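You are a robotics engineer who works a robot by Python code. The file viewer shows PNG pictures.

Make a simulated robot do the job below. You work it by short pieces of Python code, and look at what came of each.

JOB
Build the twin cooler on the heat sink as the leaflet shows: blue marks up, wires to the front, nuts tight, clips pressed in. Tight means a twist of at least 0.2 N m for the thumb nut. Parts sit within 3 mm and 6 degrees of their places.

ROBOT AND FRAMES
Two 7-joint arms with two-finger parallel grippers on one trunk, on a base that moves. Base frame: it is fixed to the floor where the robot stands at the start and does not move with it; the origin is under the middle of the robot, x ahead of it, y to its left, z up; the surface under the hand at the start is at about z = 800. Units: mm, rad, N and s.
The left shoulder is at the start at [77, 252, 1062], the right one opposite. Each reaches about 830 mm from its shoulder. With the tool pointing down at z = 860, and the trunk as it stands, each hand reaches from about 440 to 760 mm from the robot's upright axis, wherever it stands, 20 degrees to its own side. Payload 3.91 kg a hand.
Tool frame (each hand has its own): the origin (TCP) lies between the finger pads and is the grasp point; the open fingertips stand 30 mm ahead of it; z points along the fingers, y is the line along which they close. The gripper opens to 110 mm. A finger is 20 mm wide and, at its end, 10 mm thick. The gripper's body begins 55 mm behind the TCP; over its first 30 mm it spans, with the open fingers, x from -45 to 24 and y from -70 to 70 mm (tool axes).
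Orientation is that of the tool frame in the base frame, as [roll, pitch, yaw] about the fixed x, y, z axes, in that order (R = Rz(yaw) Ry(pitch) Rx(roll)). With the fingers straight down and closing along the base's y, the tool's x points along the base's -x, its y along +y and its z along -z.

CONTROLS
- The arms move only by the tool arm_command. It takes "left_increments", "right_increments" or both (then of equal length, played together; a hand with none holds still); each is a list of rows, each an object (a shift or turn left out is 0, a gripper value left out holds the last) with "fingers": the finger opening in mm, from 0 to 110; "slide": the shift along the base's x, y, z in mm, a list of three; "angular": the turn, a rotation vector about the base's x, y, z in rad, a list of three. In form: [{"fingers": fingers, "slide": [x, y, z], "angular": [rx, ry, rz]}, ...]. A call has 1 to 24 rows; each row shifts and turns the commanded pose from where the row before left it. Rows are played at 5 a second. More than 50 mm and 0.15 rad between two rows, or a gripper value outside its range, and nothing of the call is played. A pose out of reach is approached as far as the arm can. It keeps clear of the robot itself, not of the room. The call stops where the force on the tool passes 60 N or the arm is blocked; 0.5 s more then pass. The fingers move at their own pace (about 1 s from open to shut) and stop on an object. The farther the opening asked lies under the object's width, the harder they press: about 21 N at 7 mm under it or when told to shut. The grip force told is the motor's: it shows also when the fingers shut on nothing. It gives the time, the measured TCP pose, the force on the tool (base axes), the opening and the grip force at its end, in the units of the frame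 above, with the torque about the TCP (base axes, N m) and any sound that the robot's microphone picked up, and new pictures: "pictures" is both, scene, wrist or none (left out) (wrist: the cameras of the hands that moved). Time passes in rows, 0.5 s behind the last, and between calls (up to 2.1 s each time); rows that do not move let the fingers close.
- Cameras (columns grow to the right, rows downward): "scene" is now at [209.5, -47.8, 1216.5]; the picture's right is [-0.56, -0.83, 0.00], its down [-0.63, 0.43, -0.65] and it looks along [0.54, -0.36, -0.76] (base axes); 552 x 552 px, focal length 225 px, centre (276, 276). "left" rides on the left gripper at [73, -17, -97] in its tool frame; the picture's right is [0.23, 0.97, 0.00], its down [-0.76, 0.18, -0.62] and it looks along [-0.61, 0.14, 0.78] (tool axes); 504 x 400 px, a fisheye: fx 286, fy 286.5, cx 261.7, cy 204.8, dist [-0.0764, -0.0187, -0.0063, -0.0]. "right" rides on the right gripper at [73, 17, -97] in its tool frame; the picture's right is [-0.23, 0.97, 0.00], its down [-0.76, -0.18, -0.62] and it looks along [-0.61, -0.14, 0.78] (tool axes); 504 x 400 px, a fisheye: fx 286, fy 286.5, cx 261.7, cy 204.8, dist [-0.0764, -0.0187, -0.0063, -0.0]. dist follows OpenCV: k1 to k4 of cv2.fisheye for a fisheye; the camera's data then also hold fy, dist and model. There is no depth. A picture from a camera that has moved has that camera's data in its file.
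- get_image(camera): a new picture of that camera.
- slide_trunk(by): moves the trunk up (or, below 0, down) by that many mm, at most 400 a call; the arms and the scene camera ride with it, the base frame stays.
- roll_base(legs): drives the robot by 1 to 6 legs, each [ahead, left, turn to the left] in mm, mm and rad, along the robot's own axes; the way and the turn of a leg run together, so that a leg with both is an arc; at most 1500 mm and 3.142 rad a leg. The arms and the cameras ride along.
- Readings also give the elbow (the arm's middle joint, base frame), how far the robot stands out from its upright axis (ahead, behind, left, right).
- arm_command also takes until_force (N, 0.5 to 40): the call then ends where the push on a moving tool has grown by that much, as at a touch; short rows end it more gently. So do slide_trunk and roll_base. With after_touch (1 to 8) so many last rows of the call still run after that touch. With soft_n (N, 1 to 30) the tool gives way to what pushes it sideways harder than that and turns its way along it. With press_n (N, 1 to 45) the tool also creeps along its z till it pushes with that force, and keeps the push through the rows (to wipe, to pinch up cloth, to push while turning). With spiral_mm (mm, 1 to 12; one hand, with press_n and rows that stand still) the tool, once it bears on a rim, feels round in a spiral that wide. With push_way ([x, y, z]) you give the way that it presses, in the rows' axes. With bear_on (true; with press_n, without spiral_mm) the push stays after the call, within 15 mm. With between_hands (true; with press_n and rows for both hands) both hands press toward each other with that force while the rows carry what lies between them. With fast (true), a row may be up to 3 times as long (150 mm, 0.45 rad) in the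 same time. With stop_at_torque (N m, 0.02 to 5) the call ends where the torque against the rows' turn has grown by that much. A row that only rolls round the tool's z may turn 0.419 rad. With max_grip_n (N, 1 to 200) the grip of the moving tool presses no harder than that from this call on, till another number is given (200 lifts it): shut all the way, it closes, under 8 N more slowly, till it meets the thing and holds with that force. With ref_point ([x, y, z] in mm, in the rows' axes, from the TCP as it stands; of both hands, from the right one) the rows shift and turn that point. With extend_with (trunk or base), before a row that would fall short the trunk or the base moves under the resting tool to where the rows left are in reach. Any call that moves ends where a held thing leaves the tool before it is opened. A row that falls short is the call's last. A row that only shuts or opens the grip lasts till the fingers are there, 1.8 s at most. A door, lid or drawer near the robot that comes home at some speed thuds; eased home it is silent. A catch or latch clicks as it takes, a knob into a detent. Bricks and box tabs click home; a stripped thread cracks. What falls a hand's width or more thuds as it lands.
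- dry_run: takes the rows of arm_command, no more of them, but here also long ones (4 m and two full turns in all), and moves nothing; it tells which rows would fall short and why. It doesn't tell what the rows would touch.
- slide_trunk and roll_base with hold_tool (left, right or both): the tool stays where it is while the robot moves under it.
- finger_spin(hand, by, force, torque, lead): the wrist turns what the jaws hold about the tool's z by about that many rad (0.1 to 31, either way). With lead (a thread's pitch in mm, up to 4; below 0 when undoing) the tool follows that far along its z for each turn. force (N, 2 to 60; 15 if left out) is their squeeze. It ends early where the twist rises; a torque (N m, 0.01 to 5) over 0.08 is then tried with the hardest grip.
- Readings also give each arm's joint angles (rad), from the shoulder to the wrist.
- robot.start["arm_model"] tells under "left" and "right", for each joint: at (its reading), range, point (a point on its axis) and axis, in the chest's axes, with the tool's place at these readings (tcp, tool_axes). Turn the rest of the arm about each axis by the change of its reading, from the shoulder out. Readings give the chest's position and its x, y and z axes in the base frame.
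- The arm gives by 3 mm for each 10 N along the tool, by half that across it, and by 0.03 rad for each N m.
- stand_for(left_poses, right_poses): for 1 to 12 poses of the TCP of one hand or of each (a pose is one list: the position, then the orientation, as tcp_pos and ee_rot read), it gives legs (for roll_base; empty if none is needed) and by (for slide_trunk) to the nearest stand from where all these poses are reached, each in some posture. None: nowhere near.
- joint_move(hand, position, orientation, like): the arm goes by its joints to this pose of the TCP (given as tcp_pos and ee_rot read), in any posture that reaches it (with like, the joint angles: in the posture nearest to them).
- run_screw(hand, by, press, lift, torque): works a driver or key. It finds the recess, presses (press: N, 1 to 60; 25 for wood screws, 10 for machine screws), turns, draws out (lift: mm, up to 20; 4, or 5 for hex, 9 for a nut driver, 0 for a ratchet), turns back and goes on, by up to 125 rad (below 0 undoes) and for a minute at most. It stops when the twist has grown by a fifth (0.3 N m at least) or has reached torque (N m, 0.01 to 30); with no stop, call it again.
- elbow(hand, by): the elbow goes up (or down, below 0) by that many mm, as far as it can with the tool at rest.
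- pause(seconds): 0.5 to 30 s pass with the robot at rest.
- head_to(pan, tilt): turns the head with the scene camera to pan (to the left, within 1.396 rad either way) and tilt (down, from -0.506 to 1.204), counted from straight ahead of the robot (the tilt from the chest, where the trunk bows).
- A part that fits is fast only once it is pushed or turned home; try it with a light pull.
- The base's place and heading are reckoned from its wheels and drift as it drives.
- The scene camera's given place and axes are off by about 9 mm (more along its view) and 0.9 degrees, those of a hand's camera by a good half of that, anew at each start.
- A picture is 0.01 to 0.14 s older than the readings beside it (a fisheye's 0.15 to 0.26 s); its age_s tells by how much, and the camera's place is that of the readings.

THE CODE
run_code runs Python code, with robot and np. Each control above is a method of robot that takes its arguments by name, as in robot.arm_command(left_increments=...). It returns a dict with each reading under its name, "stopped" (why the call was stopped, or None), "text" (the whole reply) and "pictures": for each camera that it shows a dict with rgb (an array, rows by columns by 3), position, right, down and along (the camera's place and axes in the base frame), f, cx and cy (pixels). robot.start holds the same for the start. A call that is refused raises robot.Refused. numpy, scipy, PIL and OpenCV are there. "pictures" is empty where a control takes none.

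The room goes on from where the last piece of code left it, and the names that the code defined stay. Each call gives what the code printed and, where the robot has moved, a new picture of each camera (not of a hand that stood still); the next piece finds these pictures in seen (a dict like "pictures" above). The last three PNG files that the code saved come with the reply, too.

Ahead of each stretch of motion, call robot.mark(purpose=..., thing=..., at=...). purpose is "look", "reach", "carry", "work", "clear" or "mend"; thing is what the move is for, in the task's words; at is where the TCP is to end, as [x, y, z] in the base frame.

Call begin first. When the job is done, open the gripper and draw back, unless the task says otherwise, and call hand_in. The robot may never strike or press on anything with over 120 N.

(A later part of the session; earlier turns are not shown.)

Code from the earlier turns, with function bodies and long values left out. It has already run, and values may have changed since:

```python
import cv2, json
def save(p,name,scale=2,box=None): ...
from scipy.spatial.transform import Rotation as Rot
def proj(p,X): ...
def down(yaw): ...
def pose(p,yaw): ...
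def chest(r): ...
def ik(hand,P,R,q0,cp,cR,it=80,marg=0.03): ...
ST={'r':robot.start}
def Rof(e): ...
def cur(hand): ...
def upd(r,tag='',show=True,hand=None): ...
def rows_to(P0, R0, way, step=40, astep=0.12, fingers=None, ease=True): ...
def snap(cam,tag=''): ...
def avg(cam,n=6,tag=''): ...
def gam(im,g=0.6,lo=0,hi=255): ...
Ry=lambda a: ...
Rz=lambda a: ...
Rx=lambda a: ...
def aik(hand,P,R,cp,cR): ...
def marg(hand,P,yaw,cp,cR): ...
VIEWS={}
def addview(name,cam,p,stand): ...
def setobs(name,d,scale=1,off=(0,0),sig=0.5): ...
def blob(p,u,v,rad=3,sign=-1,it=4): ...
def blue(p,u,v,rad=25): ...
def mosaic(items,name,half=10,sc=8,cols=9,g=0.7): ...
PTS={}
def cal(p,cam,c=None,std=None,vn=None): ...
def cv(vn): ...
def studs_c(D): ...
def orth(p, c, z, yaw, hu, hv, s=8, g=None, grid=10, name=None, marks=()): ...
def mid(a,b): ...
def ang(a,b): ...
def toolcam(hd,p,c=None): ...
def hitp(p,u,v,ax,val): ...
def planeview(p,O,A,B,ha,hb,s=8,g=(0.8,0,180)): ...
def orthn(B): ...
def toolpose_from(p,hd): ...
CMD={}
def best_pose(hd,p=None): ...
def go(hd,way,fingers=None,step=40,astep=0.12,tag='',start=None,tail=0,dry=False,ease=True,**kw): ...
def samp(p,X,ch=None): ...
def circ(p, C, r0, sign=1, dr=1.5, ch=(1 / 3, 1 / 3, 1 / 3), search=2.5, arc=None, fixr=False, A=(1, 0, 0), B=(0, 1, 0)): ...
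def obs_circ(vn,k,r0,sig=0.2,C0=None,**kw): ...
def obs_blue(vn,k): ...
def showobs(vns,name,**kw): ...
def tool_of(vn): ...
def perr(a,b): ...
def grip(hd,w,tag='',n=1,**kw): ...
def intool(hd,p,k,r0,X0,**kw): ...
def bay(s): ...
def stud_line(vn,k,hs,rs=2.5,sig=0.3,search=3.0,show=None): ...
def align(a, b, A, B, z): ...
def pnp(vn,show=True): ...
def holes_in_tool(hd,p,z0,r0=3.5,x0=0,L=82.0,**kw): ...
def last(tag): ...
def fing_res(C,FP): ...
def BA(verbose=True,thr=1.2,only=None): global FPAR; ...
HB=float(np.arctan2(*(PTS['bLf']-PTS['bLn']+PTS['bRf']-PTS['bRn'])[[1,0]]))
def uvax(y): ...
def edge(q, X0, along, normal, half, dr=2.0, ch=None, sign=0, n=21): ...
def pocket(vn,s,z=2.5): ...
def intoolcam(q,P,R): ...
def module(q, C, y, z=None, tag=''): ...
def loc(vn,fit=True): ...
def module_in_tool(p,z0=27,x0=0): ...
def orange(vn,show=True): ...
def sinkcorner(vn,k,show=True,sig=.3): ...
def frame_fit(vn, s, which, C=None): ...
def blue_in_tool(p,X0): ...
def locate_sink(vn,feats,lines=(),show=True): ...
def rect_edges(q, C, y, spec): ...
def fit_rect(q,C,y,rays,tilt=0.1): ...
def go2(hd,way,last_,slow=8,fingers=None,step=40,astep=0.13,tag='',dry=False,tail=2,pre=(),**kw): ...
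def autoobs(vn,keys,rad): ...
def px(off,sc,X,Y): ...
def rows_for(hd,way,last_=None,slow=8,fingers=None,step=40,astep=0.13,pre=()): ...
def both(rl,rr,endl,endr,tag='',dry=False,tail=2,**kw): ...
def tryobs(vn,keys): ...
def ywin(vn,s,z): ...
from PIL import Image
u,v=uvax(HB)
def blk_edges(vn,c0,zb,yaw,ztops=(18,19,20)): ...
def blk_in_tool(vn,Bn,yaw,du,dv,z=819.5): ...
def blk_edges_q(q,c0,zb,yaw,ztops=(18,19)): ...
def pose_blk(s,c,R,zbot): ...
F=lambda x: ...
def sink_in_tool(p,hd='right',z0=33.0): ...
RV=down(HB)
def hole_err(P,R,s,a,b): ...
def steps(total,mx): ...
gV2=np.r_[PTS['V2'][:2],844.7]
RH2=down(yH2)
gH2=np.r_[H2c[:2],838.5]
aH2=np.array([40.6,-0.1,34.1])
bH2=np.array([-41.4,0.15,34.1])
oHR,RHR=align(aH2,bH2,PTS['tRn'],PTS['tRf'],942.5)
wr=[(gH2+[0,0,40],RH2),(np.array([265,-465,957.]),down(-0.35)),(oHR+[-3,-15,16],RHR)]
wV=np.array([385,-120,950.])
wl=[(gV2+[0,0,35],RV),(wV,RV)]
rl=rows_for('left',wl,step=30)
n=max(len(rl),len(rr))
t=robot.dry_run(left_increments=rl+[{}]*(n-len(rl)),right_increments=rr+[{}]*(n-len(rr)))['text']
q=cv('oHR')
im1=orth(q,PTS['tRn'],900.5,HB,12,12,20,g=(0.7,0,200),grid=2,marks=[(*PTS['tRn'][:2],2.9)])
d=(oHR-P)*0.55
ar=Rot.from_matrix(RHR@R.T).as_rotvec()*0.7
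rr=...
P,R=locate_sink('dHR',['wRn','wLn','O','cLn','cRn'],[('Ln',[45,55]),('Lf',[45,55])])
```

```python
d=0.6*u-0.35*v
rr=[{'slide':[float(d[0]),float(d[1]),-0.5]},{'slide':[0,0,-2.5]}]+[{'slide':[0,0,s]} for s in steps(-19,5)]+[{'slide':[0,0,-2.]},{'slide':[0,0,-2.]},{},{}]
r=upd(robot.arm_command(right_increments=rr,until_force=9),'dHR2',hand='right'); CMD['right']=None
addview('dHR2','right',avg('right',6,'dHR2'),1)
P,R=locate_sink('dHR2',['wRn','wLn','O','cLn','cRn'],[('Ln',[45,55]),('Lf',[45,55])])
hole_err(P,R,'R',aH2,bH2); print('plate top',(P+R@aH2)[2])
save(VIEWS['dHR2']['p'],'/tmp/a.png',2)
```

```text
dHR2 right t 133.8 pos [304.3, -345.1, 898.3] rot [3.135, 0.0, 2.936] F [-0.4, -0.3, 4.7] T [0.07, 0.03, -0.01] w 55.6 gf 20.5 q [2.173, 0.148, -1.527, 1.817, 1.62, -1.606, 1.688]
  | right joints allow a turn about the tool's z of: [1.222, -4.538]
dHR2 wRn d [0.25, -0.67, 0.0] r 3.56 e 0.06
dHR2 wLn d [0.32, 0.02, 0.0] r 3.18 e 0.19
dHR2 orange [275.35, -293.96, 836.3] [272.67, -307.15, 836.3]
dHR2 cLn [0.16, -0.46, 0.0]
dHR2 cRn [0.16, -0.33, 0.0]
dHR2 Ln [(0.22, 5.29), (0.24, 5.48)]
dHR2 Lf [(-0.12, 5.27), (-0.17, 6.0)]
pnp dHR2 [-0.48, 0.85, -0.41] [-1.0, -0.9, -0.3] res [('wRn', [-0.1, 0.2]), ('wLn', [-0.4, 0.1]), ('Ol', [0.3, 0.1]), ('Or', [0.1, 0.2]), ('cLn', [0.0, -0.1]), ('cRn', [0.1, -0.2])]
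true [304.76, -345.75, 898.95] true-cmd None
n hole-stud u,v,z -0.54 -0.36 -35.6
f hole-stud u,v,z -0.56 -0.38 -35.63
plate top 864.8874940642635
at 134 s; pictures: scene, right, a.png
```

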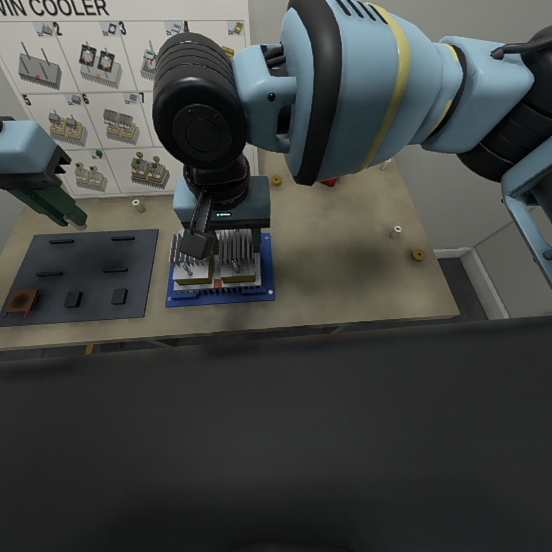

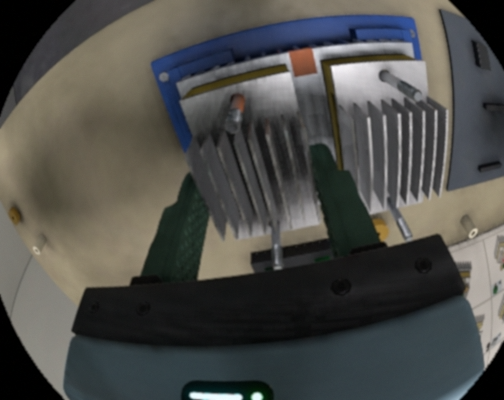

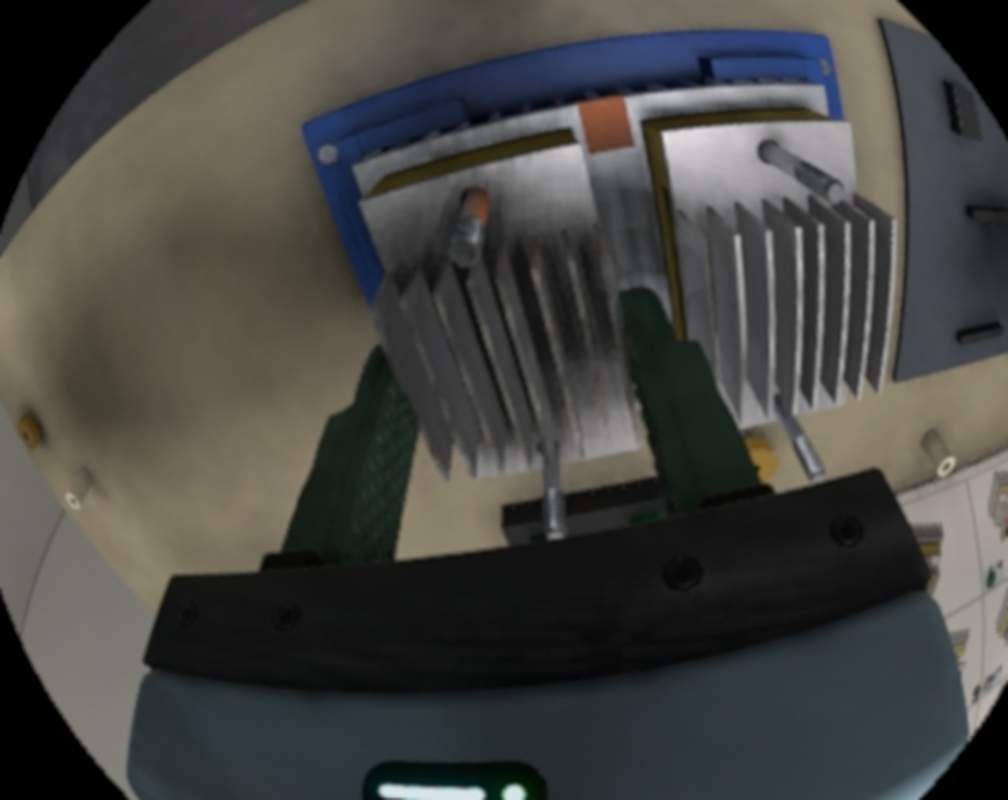

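```python
def sleeve_in_tool(hd,p,z0=18.0,name='/tmp/a.png',H=26.0):
    tc=toolcam(hd,p)
    bo,rb,eb=circ(tc,[0,0,z0],3.4,sign=1,search=3,dr=1.0)
    print('bore',bo.round(2),round(rb,2),round(eb,2))
    ims=[]
    for z in (z0,z0+H):
        us=np.arange(14,-14,-.05); U,V=np.meshgrid(us,us,indexing='ij')
        X=np.stack([-U,V,np.full_like(U,z)],-1); uv=proj(tc,X).astype(np.float32)
        im=cv2.remap(p['f32'],uv[...,0],uv[...,1],cv2.INTER_CUBIC); im=np.ascontiguousarray(gam(im,0.8,np.percentile(im,1),np.percentile(im,99.5)+1))
        c=(int((14-bo[1])*20),int((14+bo[0])*20))
        cv2.circle(im,c,150,(255,0,0),1); cv2.circle(im,c,68,(255,0,0),1); cv2.drawMarker(im,(280,280),(255,255,0),cv2.MARKER_CROSS,12,1); ims.append(im)
    Image.fromarray(np.hstack(ims)).save(name); return bo
tryobs('gV2',['V1']); pnp('gV2'); Pg,Rg=loc('gV2')
sV2=sleeve_in_tool('left',VIEWS['wV2']['p'],Pg[2]-826.7); print(Rg.T@[0,0,-1])
```

```text
gV2 V1 d [-0.11, 0.54, 0.0] r 7.41 e 0.06
pnp gV2 [-0.03, -0.27, 0.24] [-0.1, -0.0, -0.0] res [('V1', [-0.0, 0.0])]
true [510.94, -58.94, 844.24] true-cmd ([125.94, 61.06, -105.76], [2.8, -2.7, 0.1])
bore [ 0.81 -0.08 17.54] 3.38 0.1
[ 0.002 -0.003  1.   ]
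at 134 s; pictures: a.png
```

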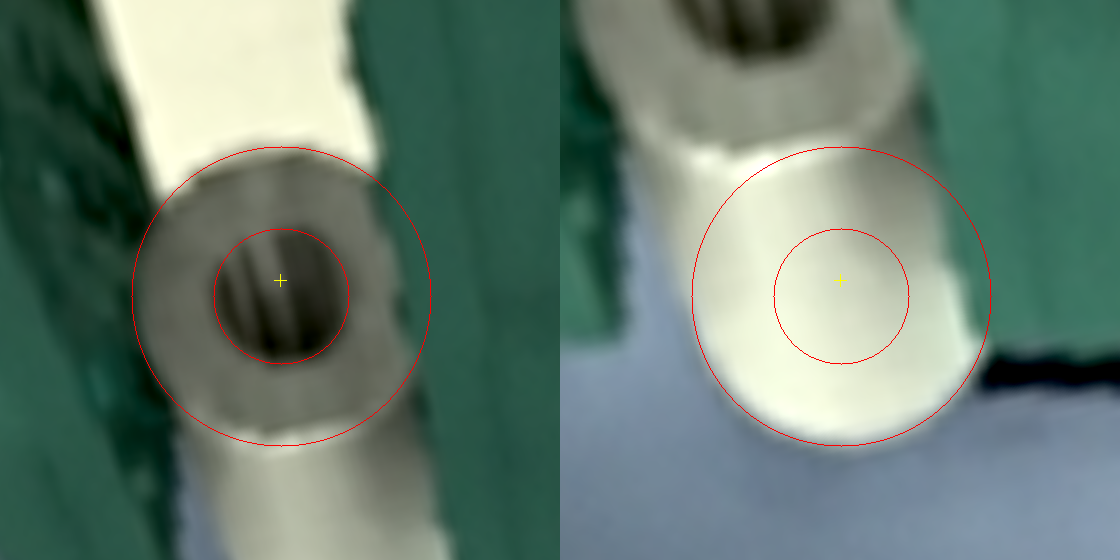

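```python
def over(k,c,R,zb):  # tool position that puts tool point c over stud k at height zb
    return np.r_[PTS['t'+k][:2],zb]-R@c
cV2=np.array([0.8,-0.1,43.5]); oV2=over('Lf',cV2,RV,905.5)
P0=np.array([305.0,-345.5,897.3]); CMD['right']=(P0+[0,0,42],RHR)
hV3=np.r_[PTS['V3'][:2],867.]
wr=[(np.array([298,-470,945.]),RV),(hV3+[0,15,30],RV)]
rr=[{'fingers':65.},{'slide':[0,0,16.]},{'slide':[0,0,26.]}]+rows_for('right',wr,(hV3,RV),slow=17,step=46,astep=.14,fingers=28)
rr[3]['fingers']=65.
rl=rows_for('left',[(oV2+[3,25,12],RV)],(oV2,RV),slow=14,step=35,pre=[{}]*6)
n=max(len(rl),len(rr)); t=robot.dry_run(left_increments=rl+[{}]*(n-len(rl)),right_increments=rr+[{}]*(n-len(rr)))['text']; print(len(rl),len(rr),t)
if t.startswith('every row'):
    robot.mark(purpose='carry',thing='white sleeve (left hand), while the right reaches for another',at=F(oV2))
    r=both(rl,rr,(oV2,RV),(hV3,RV),tag='oV2',tail=3)
    addview('oV2','left',avg('left',6,'oV2'),1); addview('hV3','right',avg('right',6,'hV3'),1)
    save(VIEWS['oV2']['p'],'/tmp/a.png',2); save(VIEWS['hV3']['p'],'/tmp/b.png',2)
```

```text
13 13 every row is in reach
oV2 left t 137.8 pos [364.5, -278.7, 948.9] rot [3.137, 0.002, 2.941] F [-0.3, 0.6, -0.2] T [0.0, 0.01, 0.01] w 13.9 gf 20.7 q [2.196, 0.572, -1.408, 1.953, 1.689, -1.733, 1.384]
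oV2 right t 137.8 pos [293.0, -673.3, 865.3] rot [3.141, 0.001, 2.936] F [-0.9, 0.2, -0.1] T [-0.01, 0.0, 0.02] w 28.3 gf 0.0 q [2.049, 1.056, -1.491, 2.049, 1.538, -1.593, 1.009]
  | left joints allow a turn about the tool's z of: [4.363, -1.571]
  | right joints allow a turn about the tool's z of: [1.92, -4.014]
left err ([2.57, 0.42, -0.1], [4.1, -2.9, 1.5])
right err ([-0.46, -0.91, -1.7], [0.4, -1.1, -3.5])
at 138 s; pictures: scene, right, left, a.png, b.png
```

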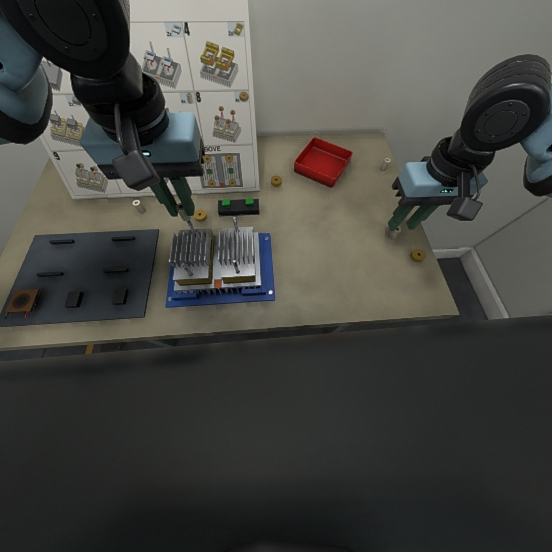

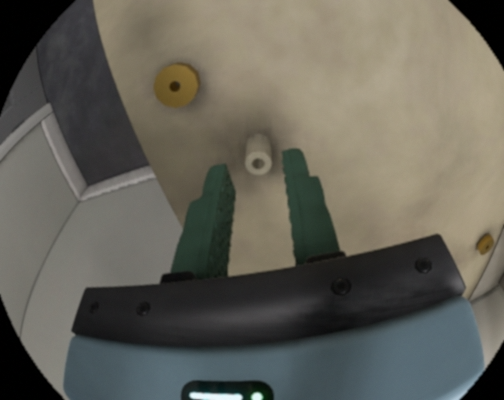

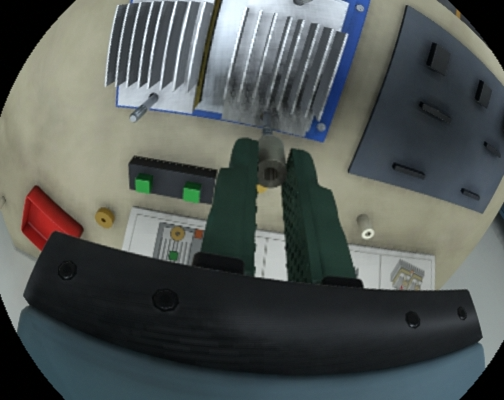

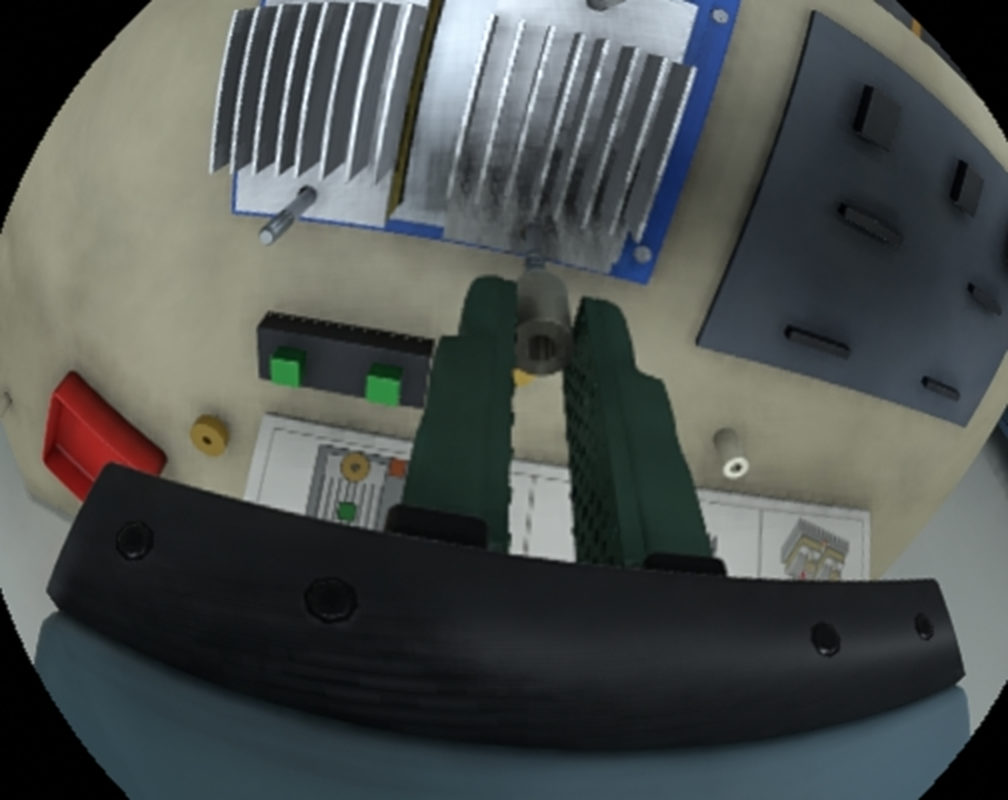

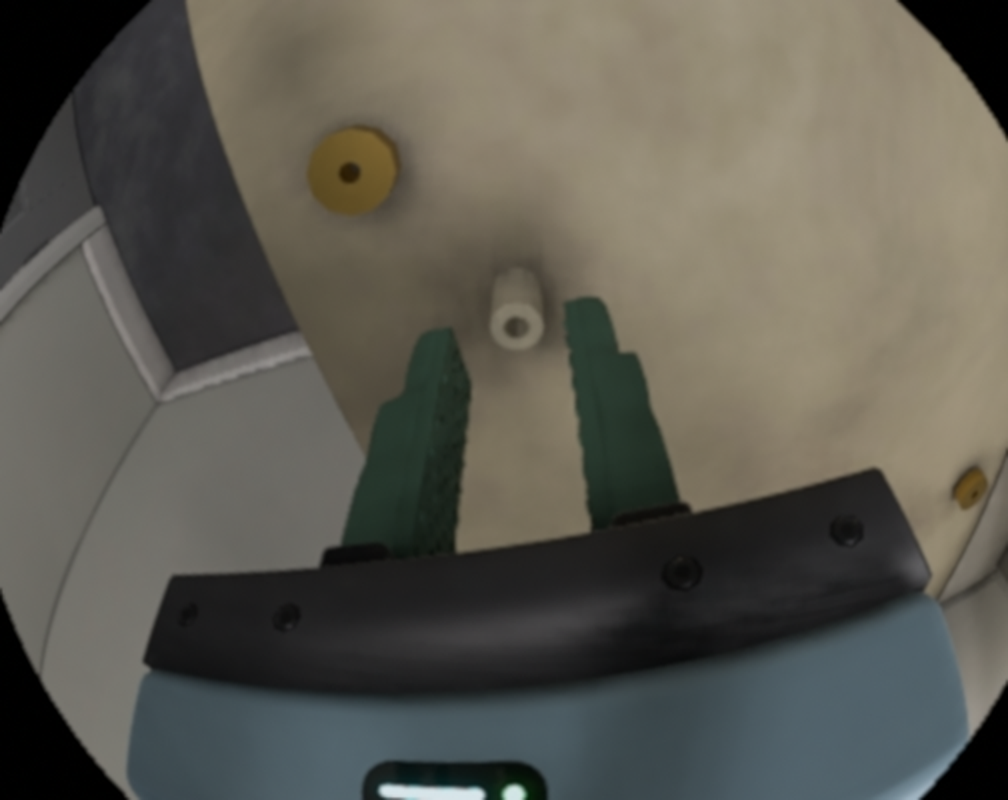

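```python
def obs_top(vn,k,sig=.35):
    q=cv(vn); best=None
    for sg in (-1,1):
        C,r,e=circ(q,PTS['t'+k],2.3,sign=sg,search=2,dr=1.0)
        if best is None or e<best[2]: best=(C,r,e)
    C,r,e=best; print(vn,'top',k,(C-PTS['t'+k]).round(2),round(r,2),round(e,2)); uv=proj(q,C); VIEWS[vn]['obs']['t'+k]=[float(uv[0]),float(uv[1]),sig]
P,R=locate_sink('oV2',['wLn','wLf','V1','N2'],[('Rf',[40,50,58]),('Lf',[45])])
obs_top('oV2','Rf'); pnp('oV2'); P,R=loc('oV2')
def stud_err(P,R,c,k):
    X=P+R@c; t=PTS['t'+k]; print('part-stud u,v,z',round((X-t)@u,2),round((X-t)@v,2),round(X[2]-t[2],2)); return X-t
stud_err(P,R,cV2,'Lf')
tryobs('hV3',['N3','N2']); obs_circ('hV3','V3',3.4,search=3,sig=.25); pnp('hV3'); Pr,Rr=loc('hV3')
showobs(['oV2','hV3'],'/tmp/b.png')
q=cv('oV2'); Image.fromarray(np.hstack([orth(q,PTS['tLf'],z,HB,14,14,20,g=(0.8,20,200),grid=2,marks=[(*PTS['tLf'][:2],2.9)]) for z in (864.5,885,905.5)])).save('/tmp/a.png')
```

```text
oV2 wLn d [1.11, -0.04, 0.0] r 3.32 e 0.07
oV2 wLf d [1.22, -0.95, 0.0] r 4.09 e 0.14
oV2 V1 d [2.14, 0.18, 0.0] r 7.52 e 0.19
oV2 N2 d [1.05, -0.91, 0.0] r 3.12 e 0.14
oV2 Rf [(-0.12, 5.38), (-0.15, 5.75), (-0.17, 5.87)]
oV2 Lf [(-0.17, 5.58)]
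pnp oV2 [-0.92, 0.34, -0.37] [-0.0, 0.5, 1.2] res [('wLn', [-0.2, -0.1]), ('wLf', [0.6, 0.1]), ('V1', [-0.3, -0.3]), ('N2', [0.0, 0.1])]
true [363.82, -278.53, 949.0] true-cmd ([1.89, 0.6, -0.0], [4.3, -3.4, 0.9])
oV2 top Rf [ 0.32 -0.5   0.  ] 1.93 0.04
pnp oV2 [-1.09, 0.46, -0.78] [0.0, -0.3, 0.8] res [('wLn', [-0.2, -0.1]), ('wLf', [0.6, 0.2]), ('V1', [-0.2, -0.2]), ('N2', [-0.1, 0.3]), ('tRf', [0.3, -0.2])]
true [363.72, -278.43, 948.65] true-cmd ([1.79, 0.7, -0.35], [4.4, -4.2, 0.5])
part-stud u,v,z 1.75 1.27 4.69
hV3 N3 d [-0.5, 0.52, 0.0] r 3.09 e 0.03
hV3 N2 d [-1.07, -0.21, 0.0] r 3.08 e 0.35
hV3 V3 d [-0.74, 0.35, 0.0] r 3.39 e 0.04
pnp hV3 [0.46, -0.23, 0.47] [-0.3, -0.0, 0.3] res [('N3', [-0.1, 0.0]), ('N2', [-0.0, -0.0]), ('V3', [0.0, 0.0])]
true [293.33, -672.69, 865.7] true-cmd ([-0.13, -0.3, -1.3], [2.3, -1.5, -3.6])
at 138 s; pictures: b.png, a.png
```

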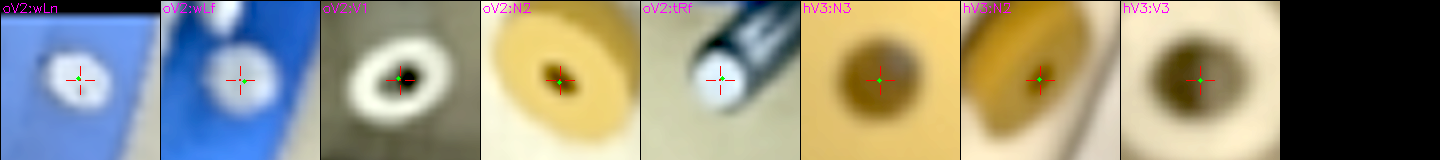

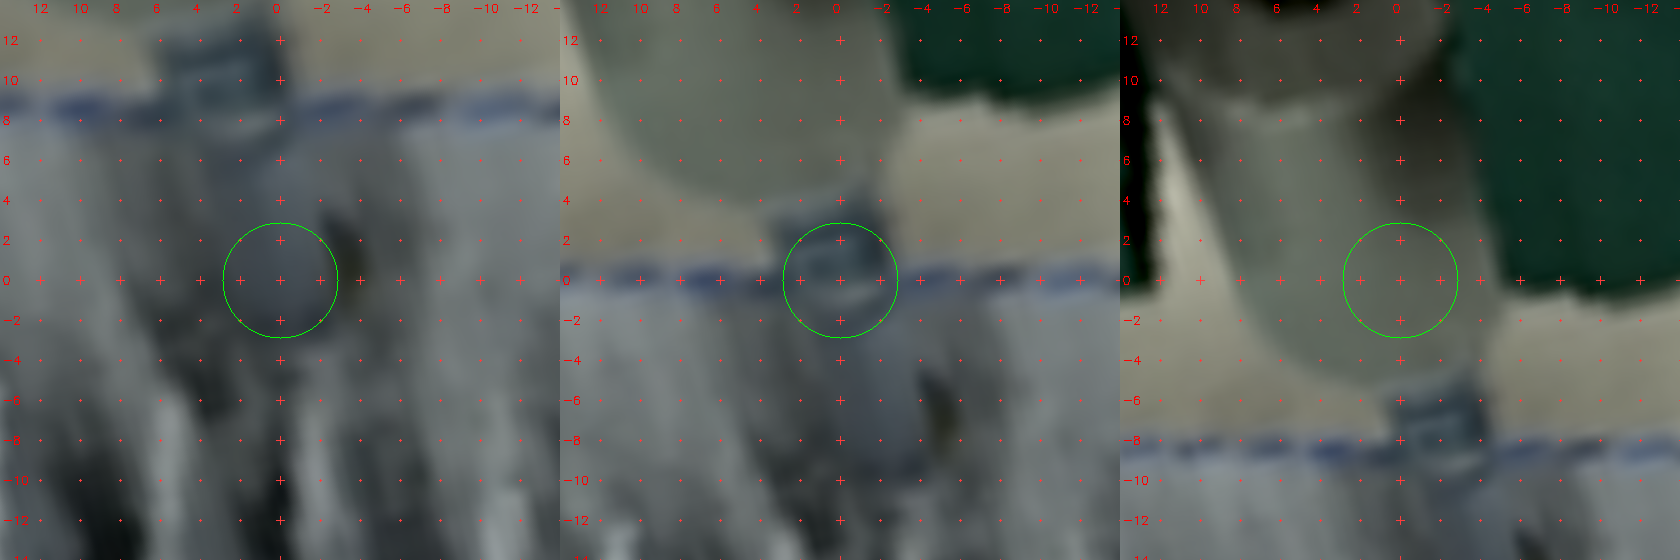

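```python
def descend_rows(d,ar,total,first=(2,2.5,3),last=(2.5,1.5),mx=5):
    mid_=total-sum(first)-sum(last)
    return [{'slide':[float(d[0]),float(d[1]),-float(first[0])],'angular':F(ar)}]+[{'slide':[0,0,-float(s)]} for s in list(first[1:])+steps(mid_,mx)+list(last)]
def grab_rows(d,ar,n=5):
    return [{'slide':F([d[0]/2,d[1]/2,d[2]/n]),'angular':F(ar/2)}]*2+[{'slide':[0,0,float(d[2]/n)]}]*(n-2)+[{'fingers':0.}]
def pad(a,b,tail=2):
    n=max(len(a),len(b))+tail; return a+[{}]*(n-len(a)),b+[{}]*(n-len(b))
d=(oV2-P)*0.65; ar=Rot.from_matrix(RV@R.T).as_rotvec()*0.6
rl=descend_rows(d,ar,949-907.3)
gV3=np.r_[PTS['V3'][:2],844.7]; dr=(gV3-hV3)+np.r_[(hV3-Pr)[:2]*.55,0]
rr=grab_rows(dr,np.zeros(3))
rl,rr=pad(rl,rr)
robot.mark(purpose='carry',thing='white sleeve (left hand), while the right grips another',at=[float(oV2[0]),float(oV2[1]),908.])
r=upd(robot.arm_command(left_increments=rl,right_increments=rr,until_force=6),'dV2'); CMD['left']=None; CMD['right']=(gV3,RV)
addview('dV2','left',avg('left',6,'dV2'),1); addview('gV3','right',avg('right',6,'gV3'),1)
save(VIEWS['dV2']['p'],'/tmp/a.png',2)
P,R=locate_sink('dV2',['wLf','V1','N2'],[('Rf',[40,50,58])]); obs_top('dV2','Rf'); pnp('dV2'); P,R=loc('dV2'); stud_err(P,R,cV2,'Lf')
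```

```text
dV2 left t 140.9 pos [363.3, -279.6, 909.0] rot [3.137, 0.002, 2.941] F [0.4, 1.4, 0.9] T [-0.02, 0.0, 0.02] w 13.9 gf 21.5 q [2.124, 0.578, -1.447, 1.977, 1.607, -1.686, 1.393]
dV2 right t 140.9 pos [292.1, -672.8, 844.6] rot [3.141, 0.001, 2.936] F [-0.6, -0.3, 0.2] T [0.05, 0.03, 0.0] w 13.8 gf 20.9 q [2.007, 1.054, -1.506, 2.047, 1.496, -1.557, 1.007]
STOPPED stopped in row 13 (left hand): the force on the tool changed by as much as was asked; the commanded pose now lies on the row's line, as far along as the tool got
  | left joints allow a turn about the tool's z of: [4.363, -1.571]
  | right joints allow a turn about the tool's z of: [1.92, -4.014]
  | stopped in row 13 (left hand): the force on the tool changed by as much as was asked; the commanded pose now lies on the row's line, as far along as the tool got
dV2 wLf d [1.8, -1.39, 0.0] r 1.92 e 0.28
dV2 V1 d [0.2, 0.73, 0.0] r 7.63 e 0.16
dV2 N2 d [-2.54, -2.05, 0.0] r 2.25 e 0.26
dV2 Rf [(-1.28, 5.62), (-1.26, 5.86), (-1.27, 5.96)]
pnp dV2 [-1.62, 0.88, 0.5] [0.2, -0.6, 1.9] res [('wLf', [0.2, -0.5]), ('V1', [-2.3, 0.6]), ('N2', [1.7, 1.9])]
true [360.71, -278.47, 910.02] true-cmd None
dV2 top Rf [-0.37  0.51  0.  ] 2.02 0.08
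pnp dV2 [-1.54, 0.71, 0.94] [-0.0, -0.2, 2.8] res [('wLf', [0.3, -0.7]), ('V1', [-2.4, 0.4]), ('N2', [1.8, 1.6]), ('tRf', [-0.1, 0.1])]
true [360.76, -278.6, 910.42] true-cmd None
part-stud u,v,z -1.25 0.46 -33.53
at 146 s; pictures: scene, right, left, a.png
```

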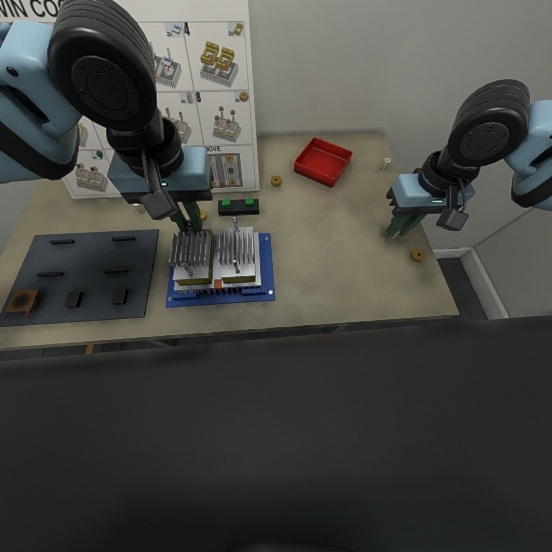

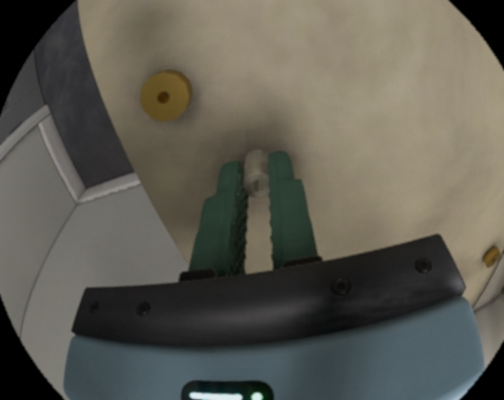

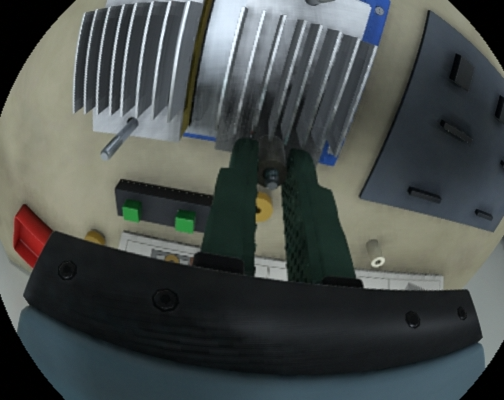

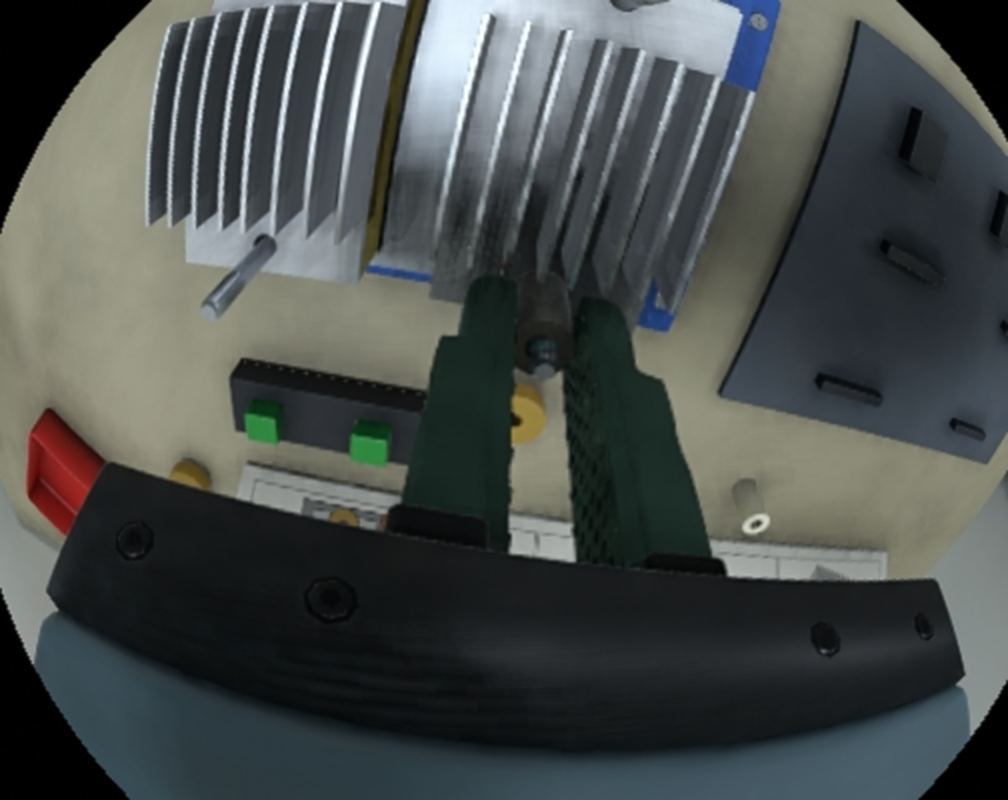

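```python
tryobs('gV3',['N3','N2']); pnp('gV3'); Pg,Rg=loc('gV3')
sV3=sleeve_in_tool('right',VIEWS['gV3']['p'],Pg[2]-826.7); print(Rg.T@[0,0,-1]); print(ST['r']['time'])
```

```text
gV3 N3 d [-0.64, 0.49, 0.0] r 3.12 e 0.04
gV3 N2 d [-2.08, -0.33, 0.0] r 3.07 e 0.33
pnp gV3 [0.56, -0.31, 0.42] [0.1, -0.4, -0.3] res [('N3', [0.0, 0.0]), ('N2', [-0.0, 0.1])]
true [293.06, -672.59, 844.29] true-cmd ([-0.4, -0.19, -0.41], [1.2, -1.5, -2.3])
bore [-0.23  0.79 17.59] 3.46 0.17
[ 0.001 -0.001  1.   ]
140.9
at 146 s; pictures: a.png
```

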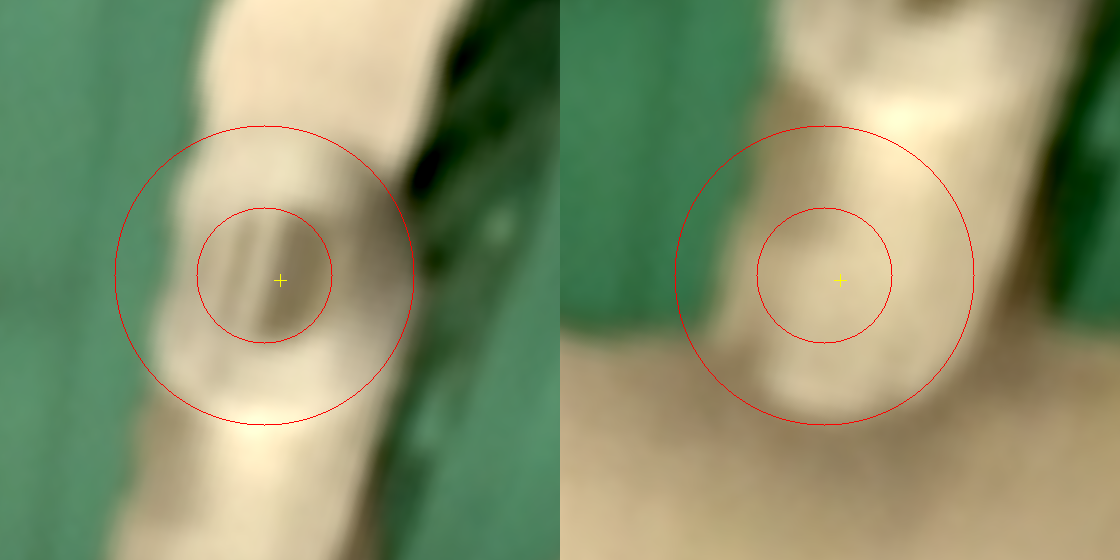

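```python
cV3=np.array([-0.3,0.4,43.5]); oV3=over('Rf',cV3,RV,905.5)
CMD['left']=(np.array([361.6,-278.9,908.7+32]),RV); PTS.pop('V3',None)
hV1=np.r_[PTS['V1'][:2],867.]
rl=[{'fingers':28.},{'slide':[0,0,12.]},{'slide':[0,0,20.]}]+rows_for('left',[(np.array([420,-225,945.]),RV),(hV1+[-6,-4,28],RV)],(hV1,RV),slow=15,step=40)
rr=rows_for('right',[(gV3+[0,0,30],RV),(np.array([325,-470,960.]),RV),(oV3+[-3,-22,12],RV)],(oV3,RV),slow=13,step=45)
a,b=pad(rl,rr,0); t=robot.dry_run(left_increments=a,right_increments=b)['text']; print(len(rl),len(rr),t)
if t.startswith('every row'):
    robot.mark(purpose='carry',thing='white sleeve (right hand), while the left reaches for another',at=F(oV3))
    r=both(rl,rr,(hV1,RV),(oV3,RV),tag='oV3',tail=3)
    addview('oV3','right',avg('right',6,'oV3'),1); addview('hV1','left',avg('left',6,'hV1'),1)
    save(VIEWS['oV3']['p'],'/tmp/c.png',2); save(VIEWS['hV1']['p'],'/tmp/b.png',2)
    sleeve_in_tool('right',VIEWS['oV3']['p'],17.6)
```

```text
11 11 every row is in reach
oV3 left t 151.7 pos [501.2, -163.9, 867.1] rot [3.137, 0.002, 2.941] F [0.3, 0.4, -0.6] T [-0.01, 0.02, 0.02] w 27.6 gf 0.0 q [2.039, 0.757, -1.454, 1.593, 1.501, -1.627, 0.82]
oV3 right t 151.7 pos [344.9, -354.6, 947.5] rot [3.139, 0.001, 2.936] F [-1.3, -0.6, 0.2] T [0.0, 0.0, -0.02] w 13.8 gf 21.3 q [2.215, 0.131, -1.443, 1.653, 1.663, -1.698, 1.55]
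  | left joints allow a turn about the tool's z of: [3.665, -2.094]
  | right joints allow a turn about the tool's z of: [1.396, -4.538]
left err ([-0.06, -1.3, 0.1], [4.1, -2.9, 1.5])
right err ([-0.67, -0.66, -1.5], [2.3, -1.5, -3.5])
bore [-0.48  0.13 17.6 ] 3.29 0.1
at 152 s; pictures: scene, right, left, c.png, b.png, a.png
```

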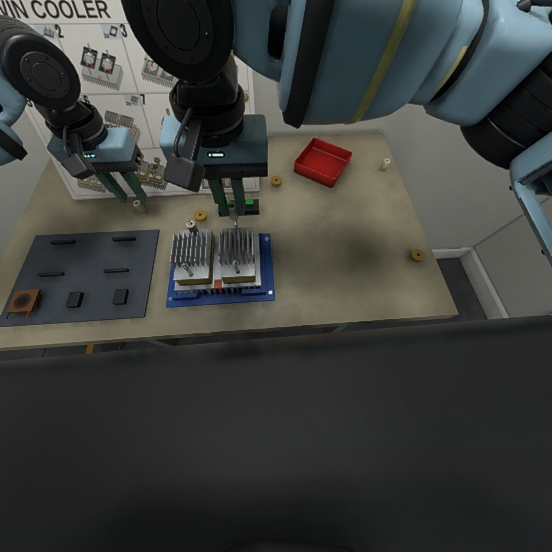

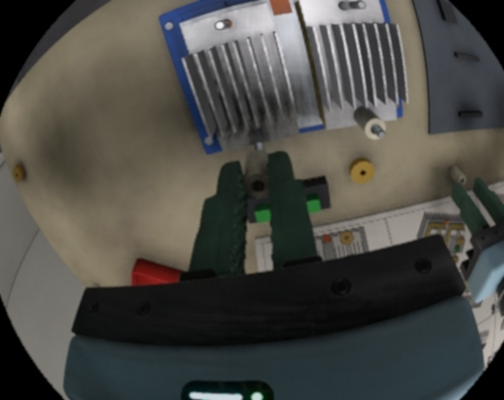

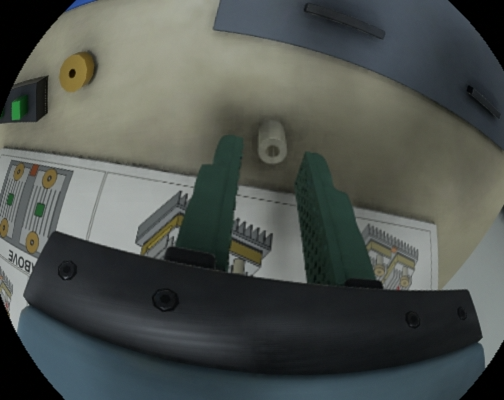

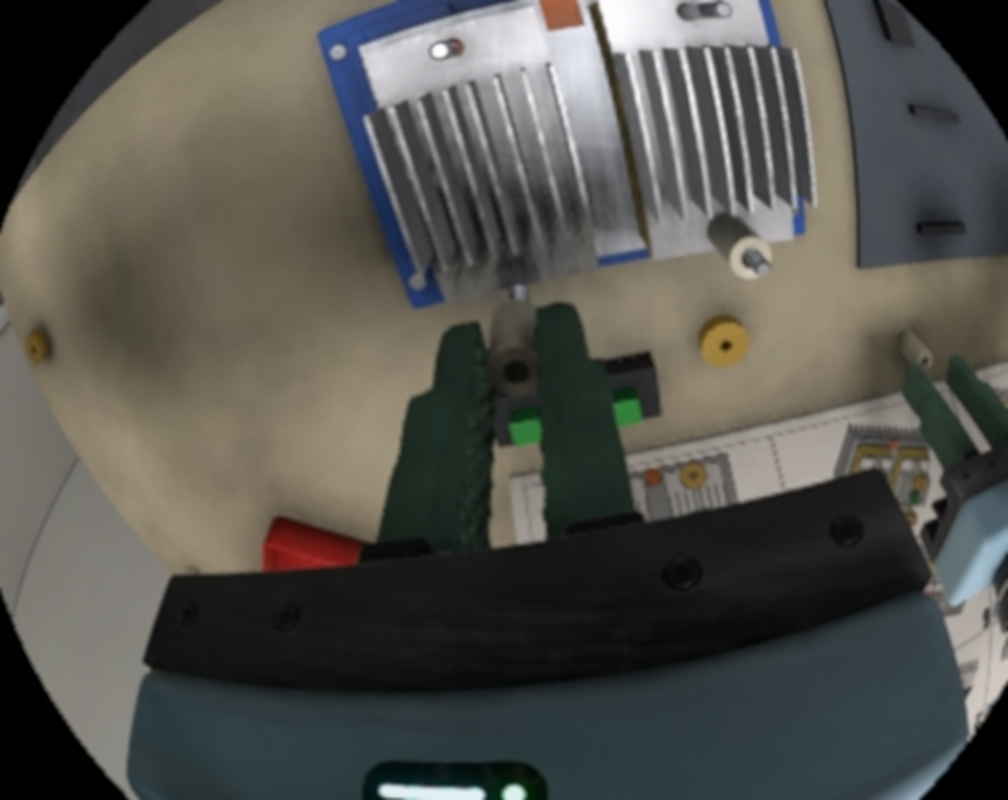

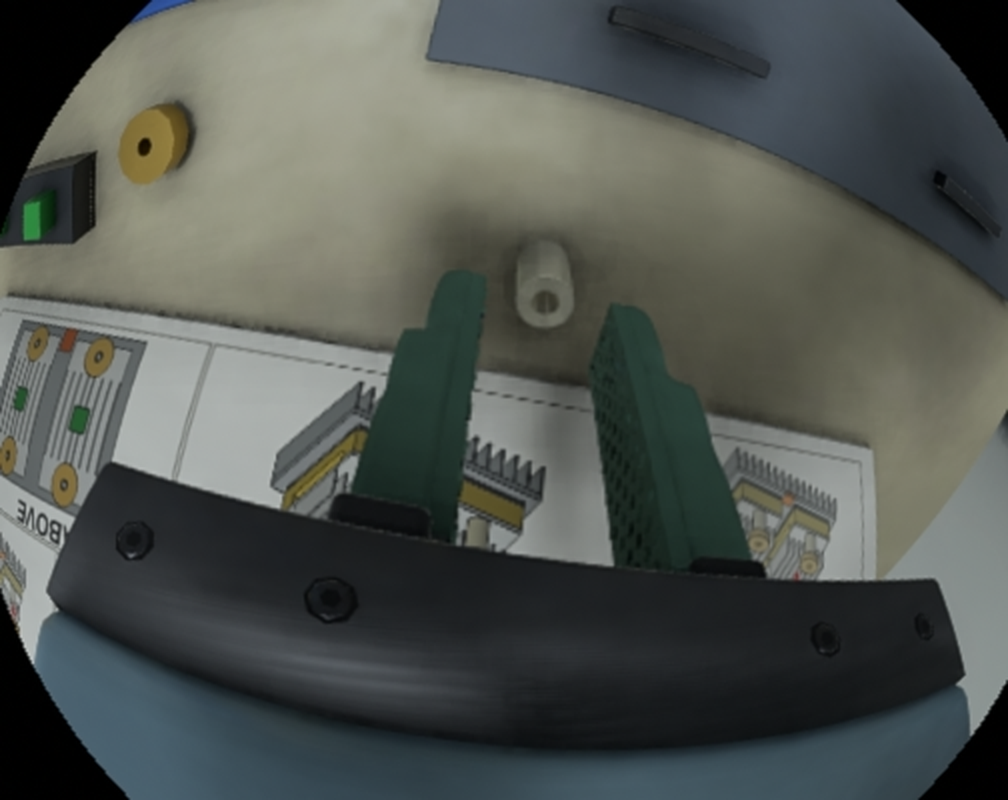

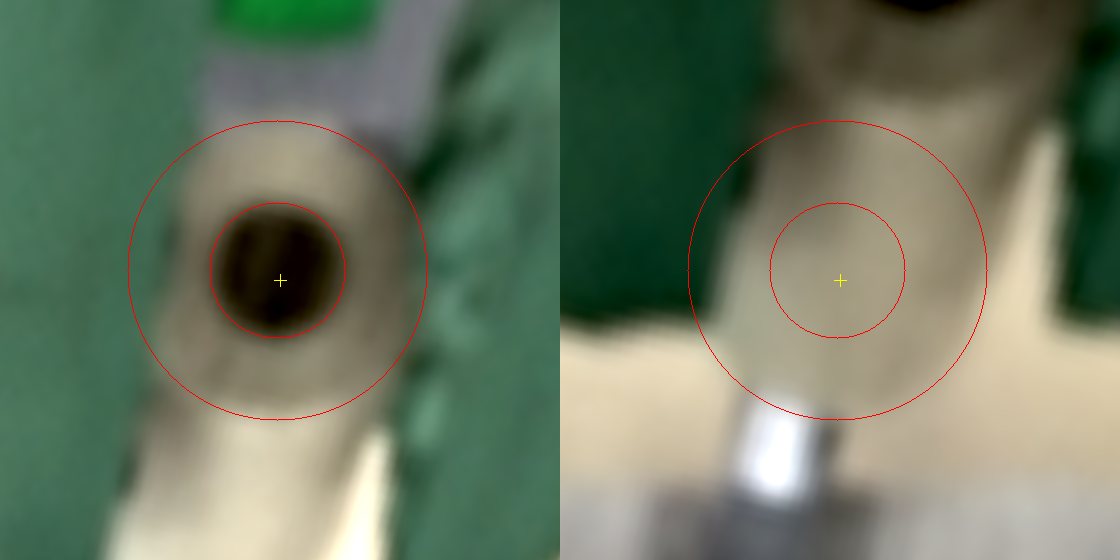

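```python
cV3=np.array([-0.45,0.15,43.5])
P,R=locate_sink('oV3',['wRn','wRf','N1','O'],[('Rf',[44])])
for k in ['Rn','Ln']: obs_top('oV3',k)
pnp('oV3'); P,R=loc('oV3'); eV=stud_err(P,R,cV3,'Rf')
tryobs('hV1',['N1']); obs_circ('hV1','V1',3.4,search=3,sig=.25); pnp('hV1'); Pl,Rl=loc('hV1')
showobs(['oV3','hV1'],'/tmp/b.png')
```

```text
oV3 wRn d [0.22, 0.31, 0.0] r 3.5 e 0.08
oV3 wRf d [0.01, -0.05, 0.0] r 3.98 e 0.14
oV3 N1 d [0.2, 0.42, 0.0] r 2.71 e 0.2
oV3 orange [275.37, -293.58, 836.3] [272.68, -306.6, 836.3]
oV3 Rf [(-1.25, 4.96)]
pnp oV3 [-0.22, -0.61, -0.1] [1.0, -0.3, -0.3] res [('wRn', [-0.0, -0.0]), ('wRf', [0.5, 0.0]), ('N1', [-0.0, -0.0]), ('Ol', [0.4, -0.1]), ('Or', [-0.1, 0.1])]
true [344.97, -354.29, 948.52] true-cmd ([-0.6, -0.35, -0.48], [3.4, -2.0, -4.1])
oV3 top Rn [ 0.37 -0.09  0.  ] 1.96 0.02
oV3 top Ln [-0.17  1.19  0.  ] 1.64 0.21
pnp oV3 [-0.46, -0.76, -0.62] [1.1, -1.3, -0.5] res [('wRn', [-0.1, -0.1]), ('wRf', [0.5, 0.2]), ('N1', [0.2, 0.1]), ('Ol', [0.6, -0.1]), ('Or', [0.2, 0.0]), ('tRn', [0.0, -0.6]), ('tLn', [-1.1, 0.7])]
true [344.83, -354.43, 948.07] true-cmd ([-0.74, -0.5, -0.93], [3.5, -3.0, -4.2])
part-stud u,v,z -0.38 -0.71 4.13
hV1 N1 d [-0.52, 1.0, 0.0] r 3.18 e 0.04
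hV1 V1 d [-0.69, 1.11, 0.0] r 3.46 e 0.06
pnp hV1 [0.61, -1.04, 0.01] [-0.0, -0.2, -0.6] res [('N1', [0.1, -0.1]), ('V1', [-0.1, 0.1])]
true [500.93, -164.39, 867.88] true-cmd ([-0.33, -1.8, 0.88], [4.1, -2.2, 1.2])
at 152 s; pictures: b.png
```

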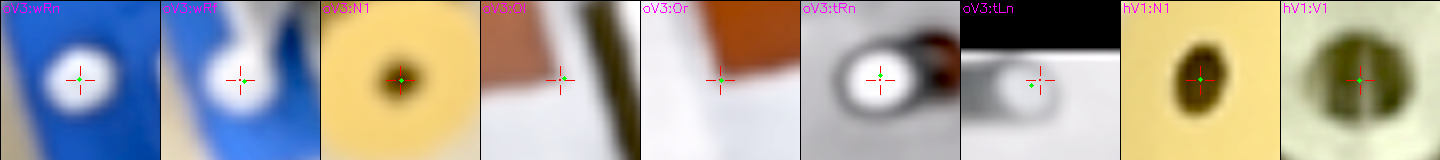

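```python
d=-eV*0.6; ar=Rot.from_matrix(RV@R.T).as_rotvec()*0.5
rr=descend_rows(d,ar,949-908.0)
gV1=np.r_[PTS['V1'][:2],844.7]; dl=(gV1-hV1)+np.r_[(hV1-Pl)[:2]*.55,-.4]
rl=grab_rows(dl,np.zeros(3))
rl,rr=pad(rl,rr)
robot.mark(purpose='carry',thing='white sleeve (right hand), while the left grips another',at=[float(oV3[0]),float(oV3[1]),908.])
r=upd(robot.arm_command(left_increments=rl,right_increments=rr,until_force=6),'dV3'); CMD['right']=None; CMD['left']=(gV1,RV)
addview('dV3','right',avg('right',6,'dV3'),1); addview('gV1','left',avg('left',6,'gV1'),1)
save(VIEWS['dV3']['p'],'/tmp/b.png',2)
tryobs('gV1',['N1']); pnp('gV1'); Pg,Rg=loc('gV1'); sleeve_in_tool('left',VIEWS['gV1']['p'],Pg[2]-826.7)
```

```text
dV3 left t 154.5 pos [501.7, -161.5, 844.0] rot [3.137, 0.002, 2.941] F [-0.2, 0.7, 0.1] T [-0.02, 0.0, -0.03] w 13.7 gf 20.3 q [2.0, 0.759, -1.461, 1.588, 1.471, -1.592, 0.813]
dV3 right t 154.5 pos [345.1, -355.0, 908.0] rot [3.141, 0.001, 2.936] F [-0.6, -0.5, 1.4] T [0.0, -0.02, 0.01] w 13.8 gf 21.6 q [2.168, 0.14, -1.504, 1.672, 1.611, -1.635, 1.552]
  | left joints allow a turn about the tool's z of: [3.665, -2.094]
  | right joints allow a turn about the tool's z of: [1.396, -4.538]
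gV1 N1 d [0.75, -0.38, 0.0] r 3.19 e 0.04
pnp gV1 [-0.65, 0.15, -0.22] [0.1, 0.2, -0.2] res [('N1', [-0.0, -0.1])]
true [501.57, -162.02, 845.08] true-cmd ([0.3, 0.58, 0.38], [3.0, -1.1, 1.2])
bore [ 0.28 -0.59 18.38] 3.38 0.17
at 155 s; pictures: scene, right, left, b.png, a.png
```

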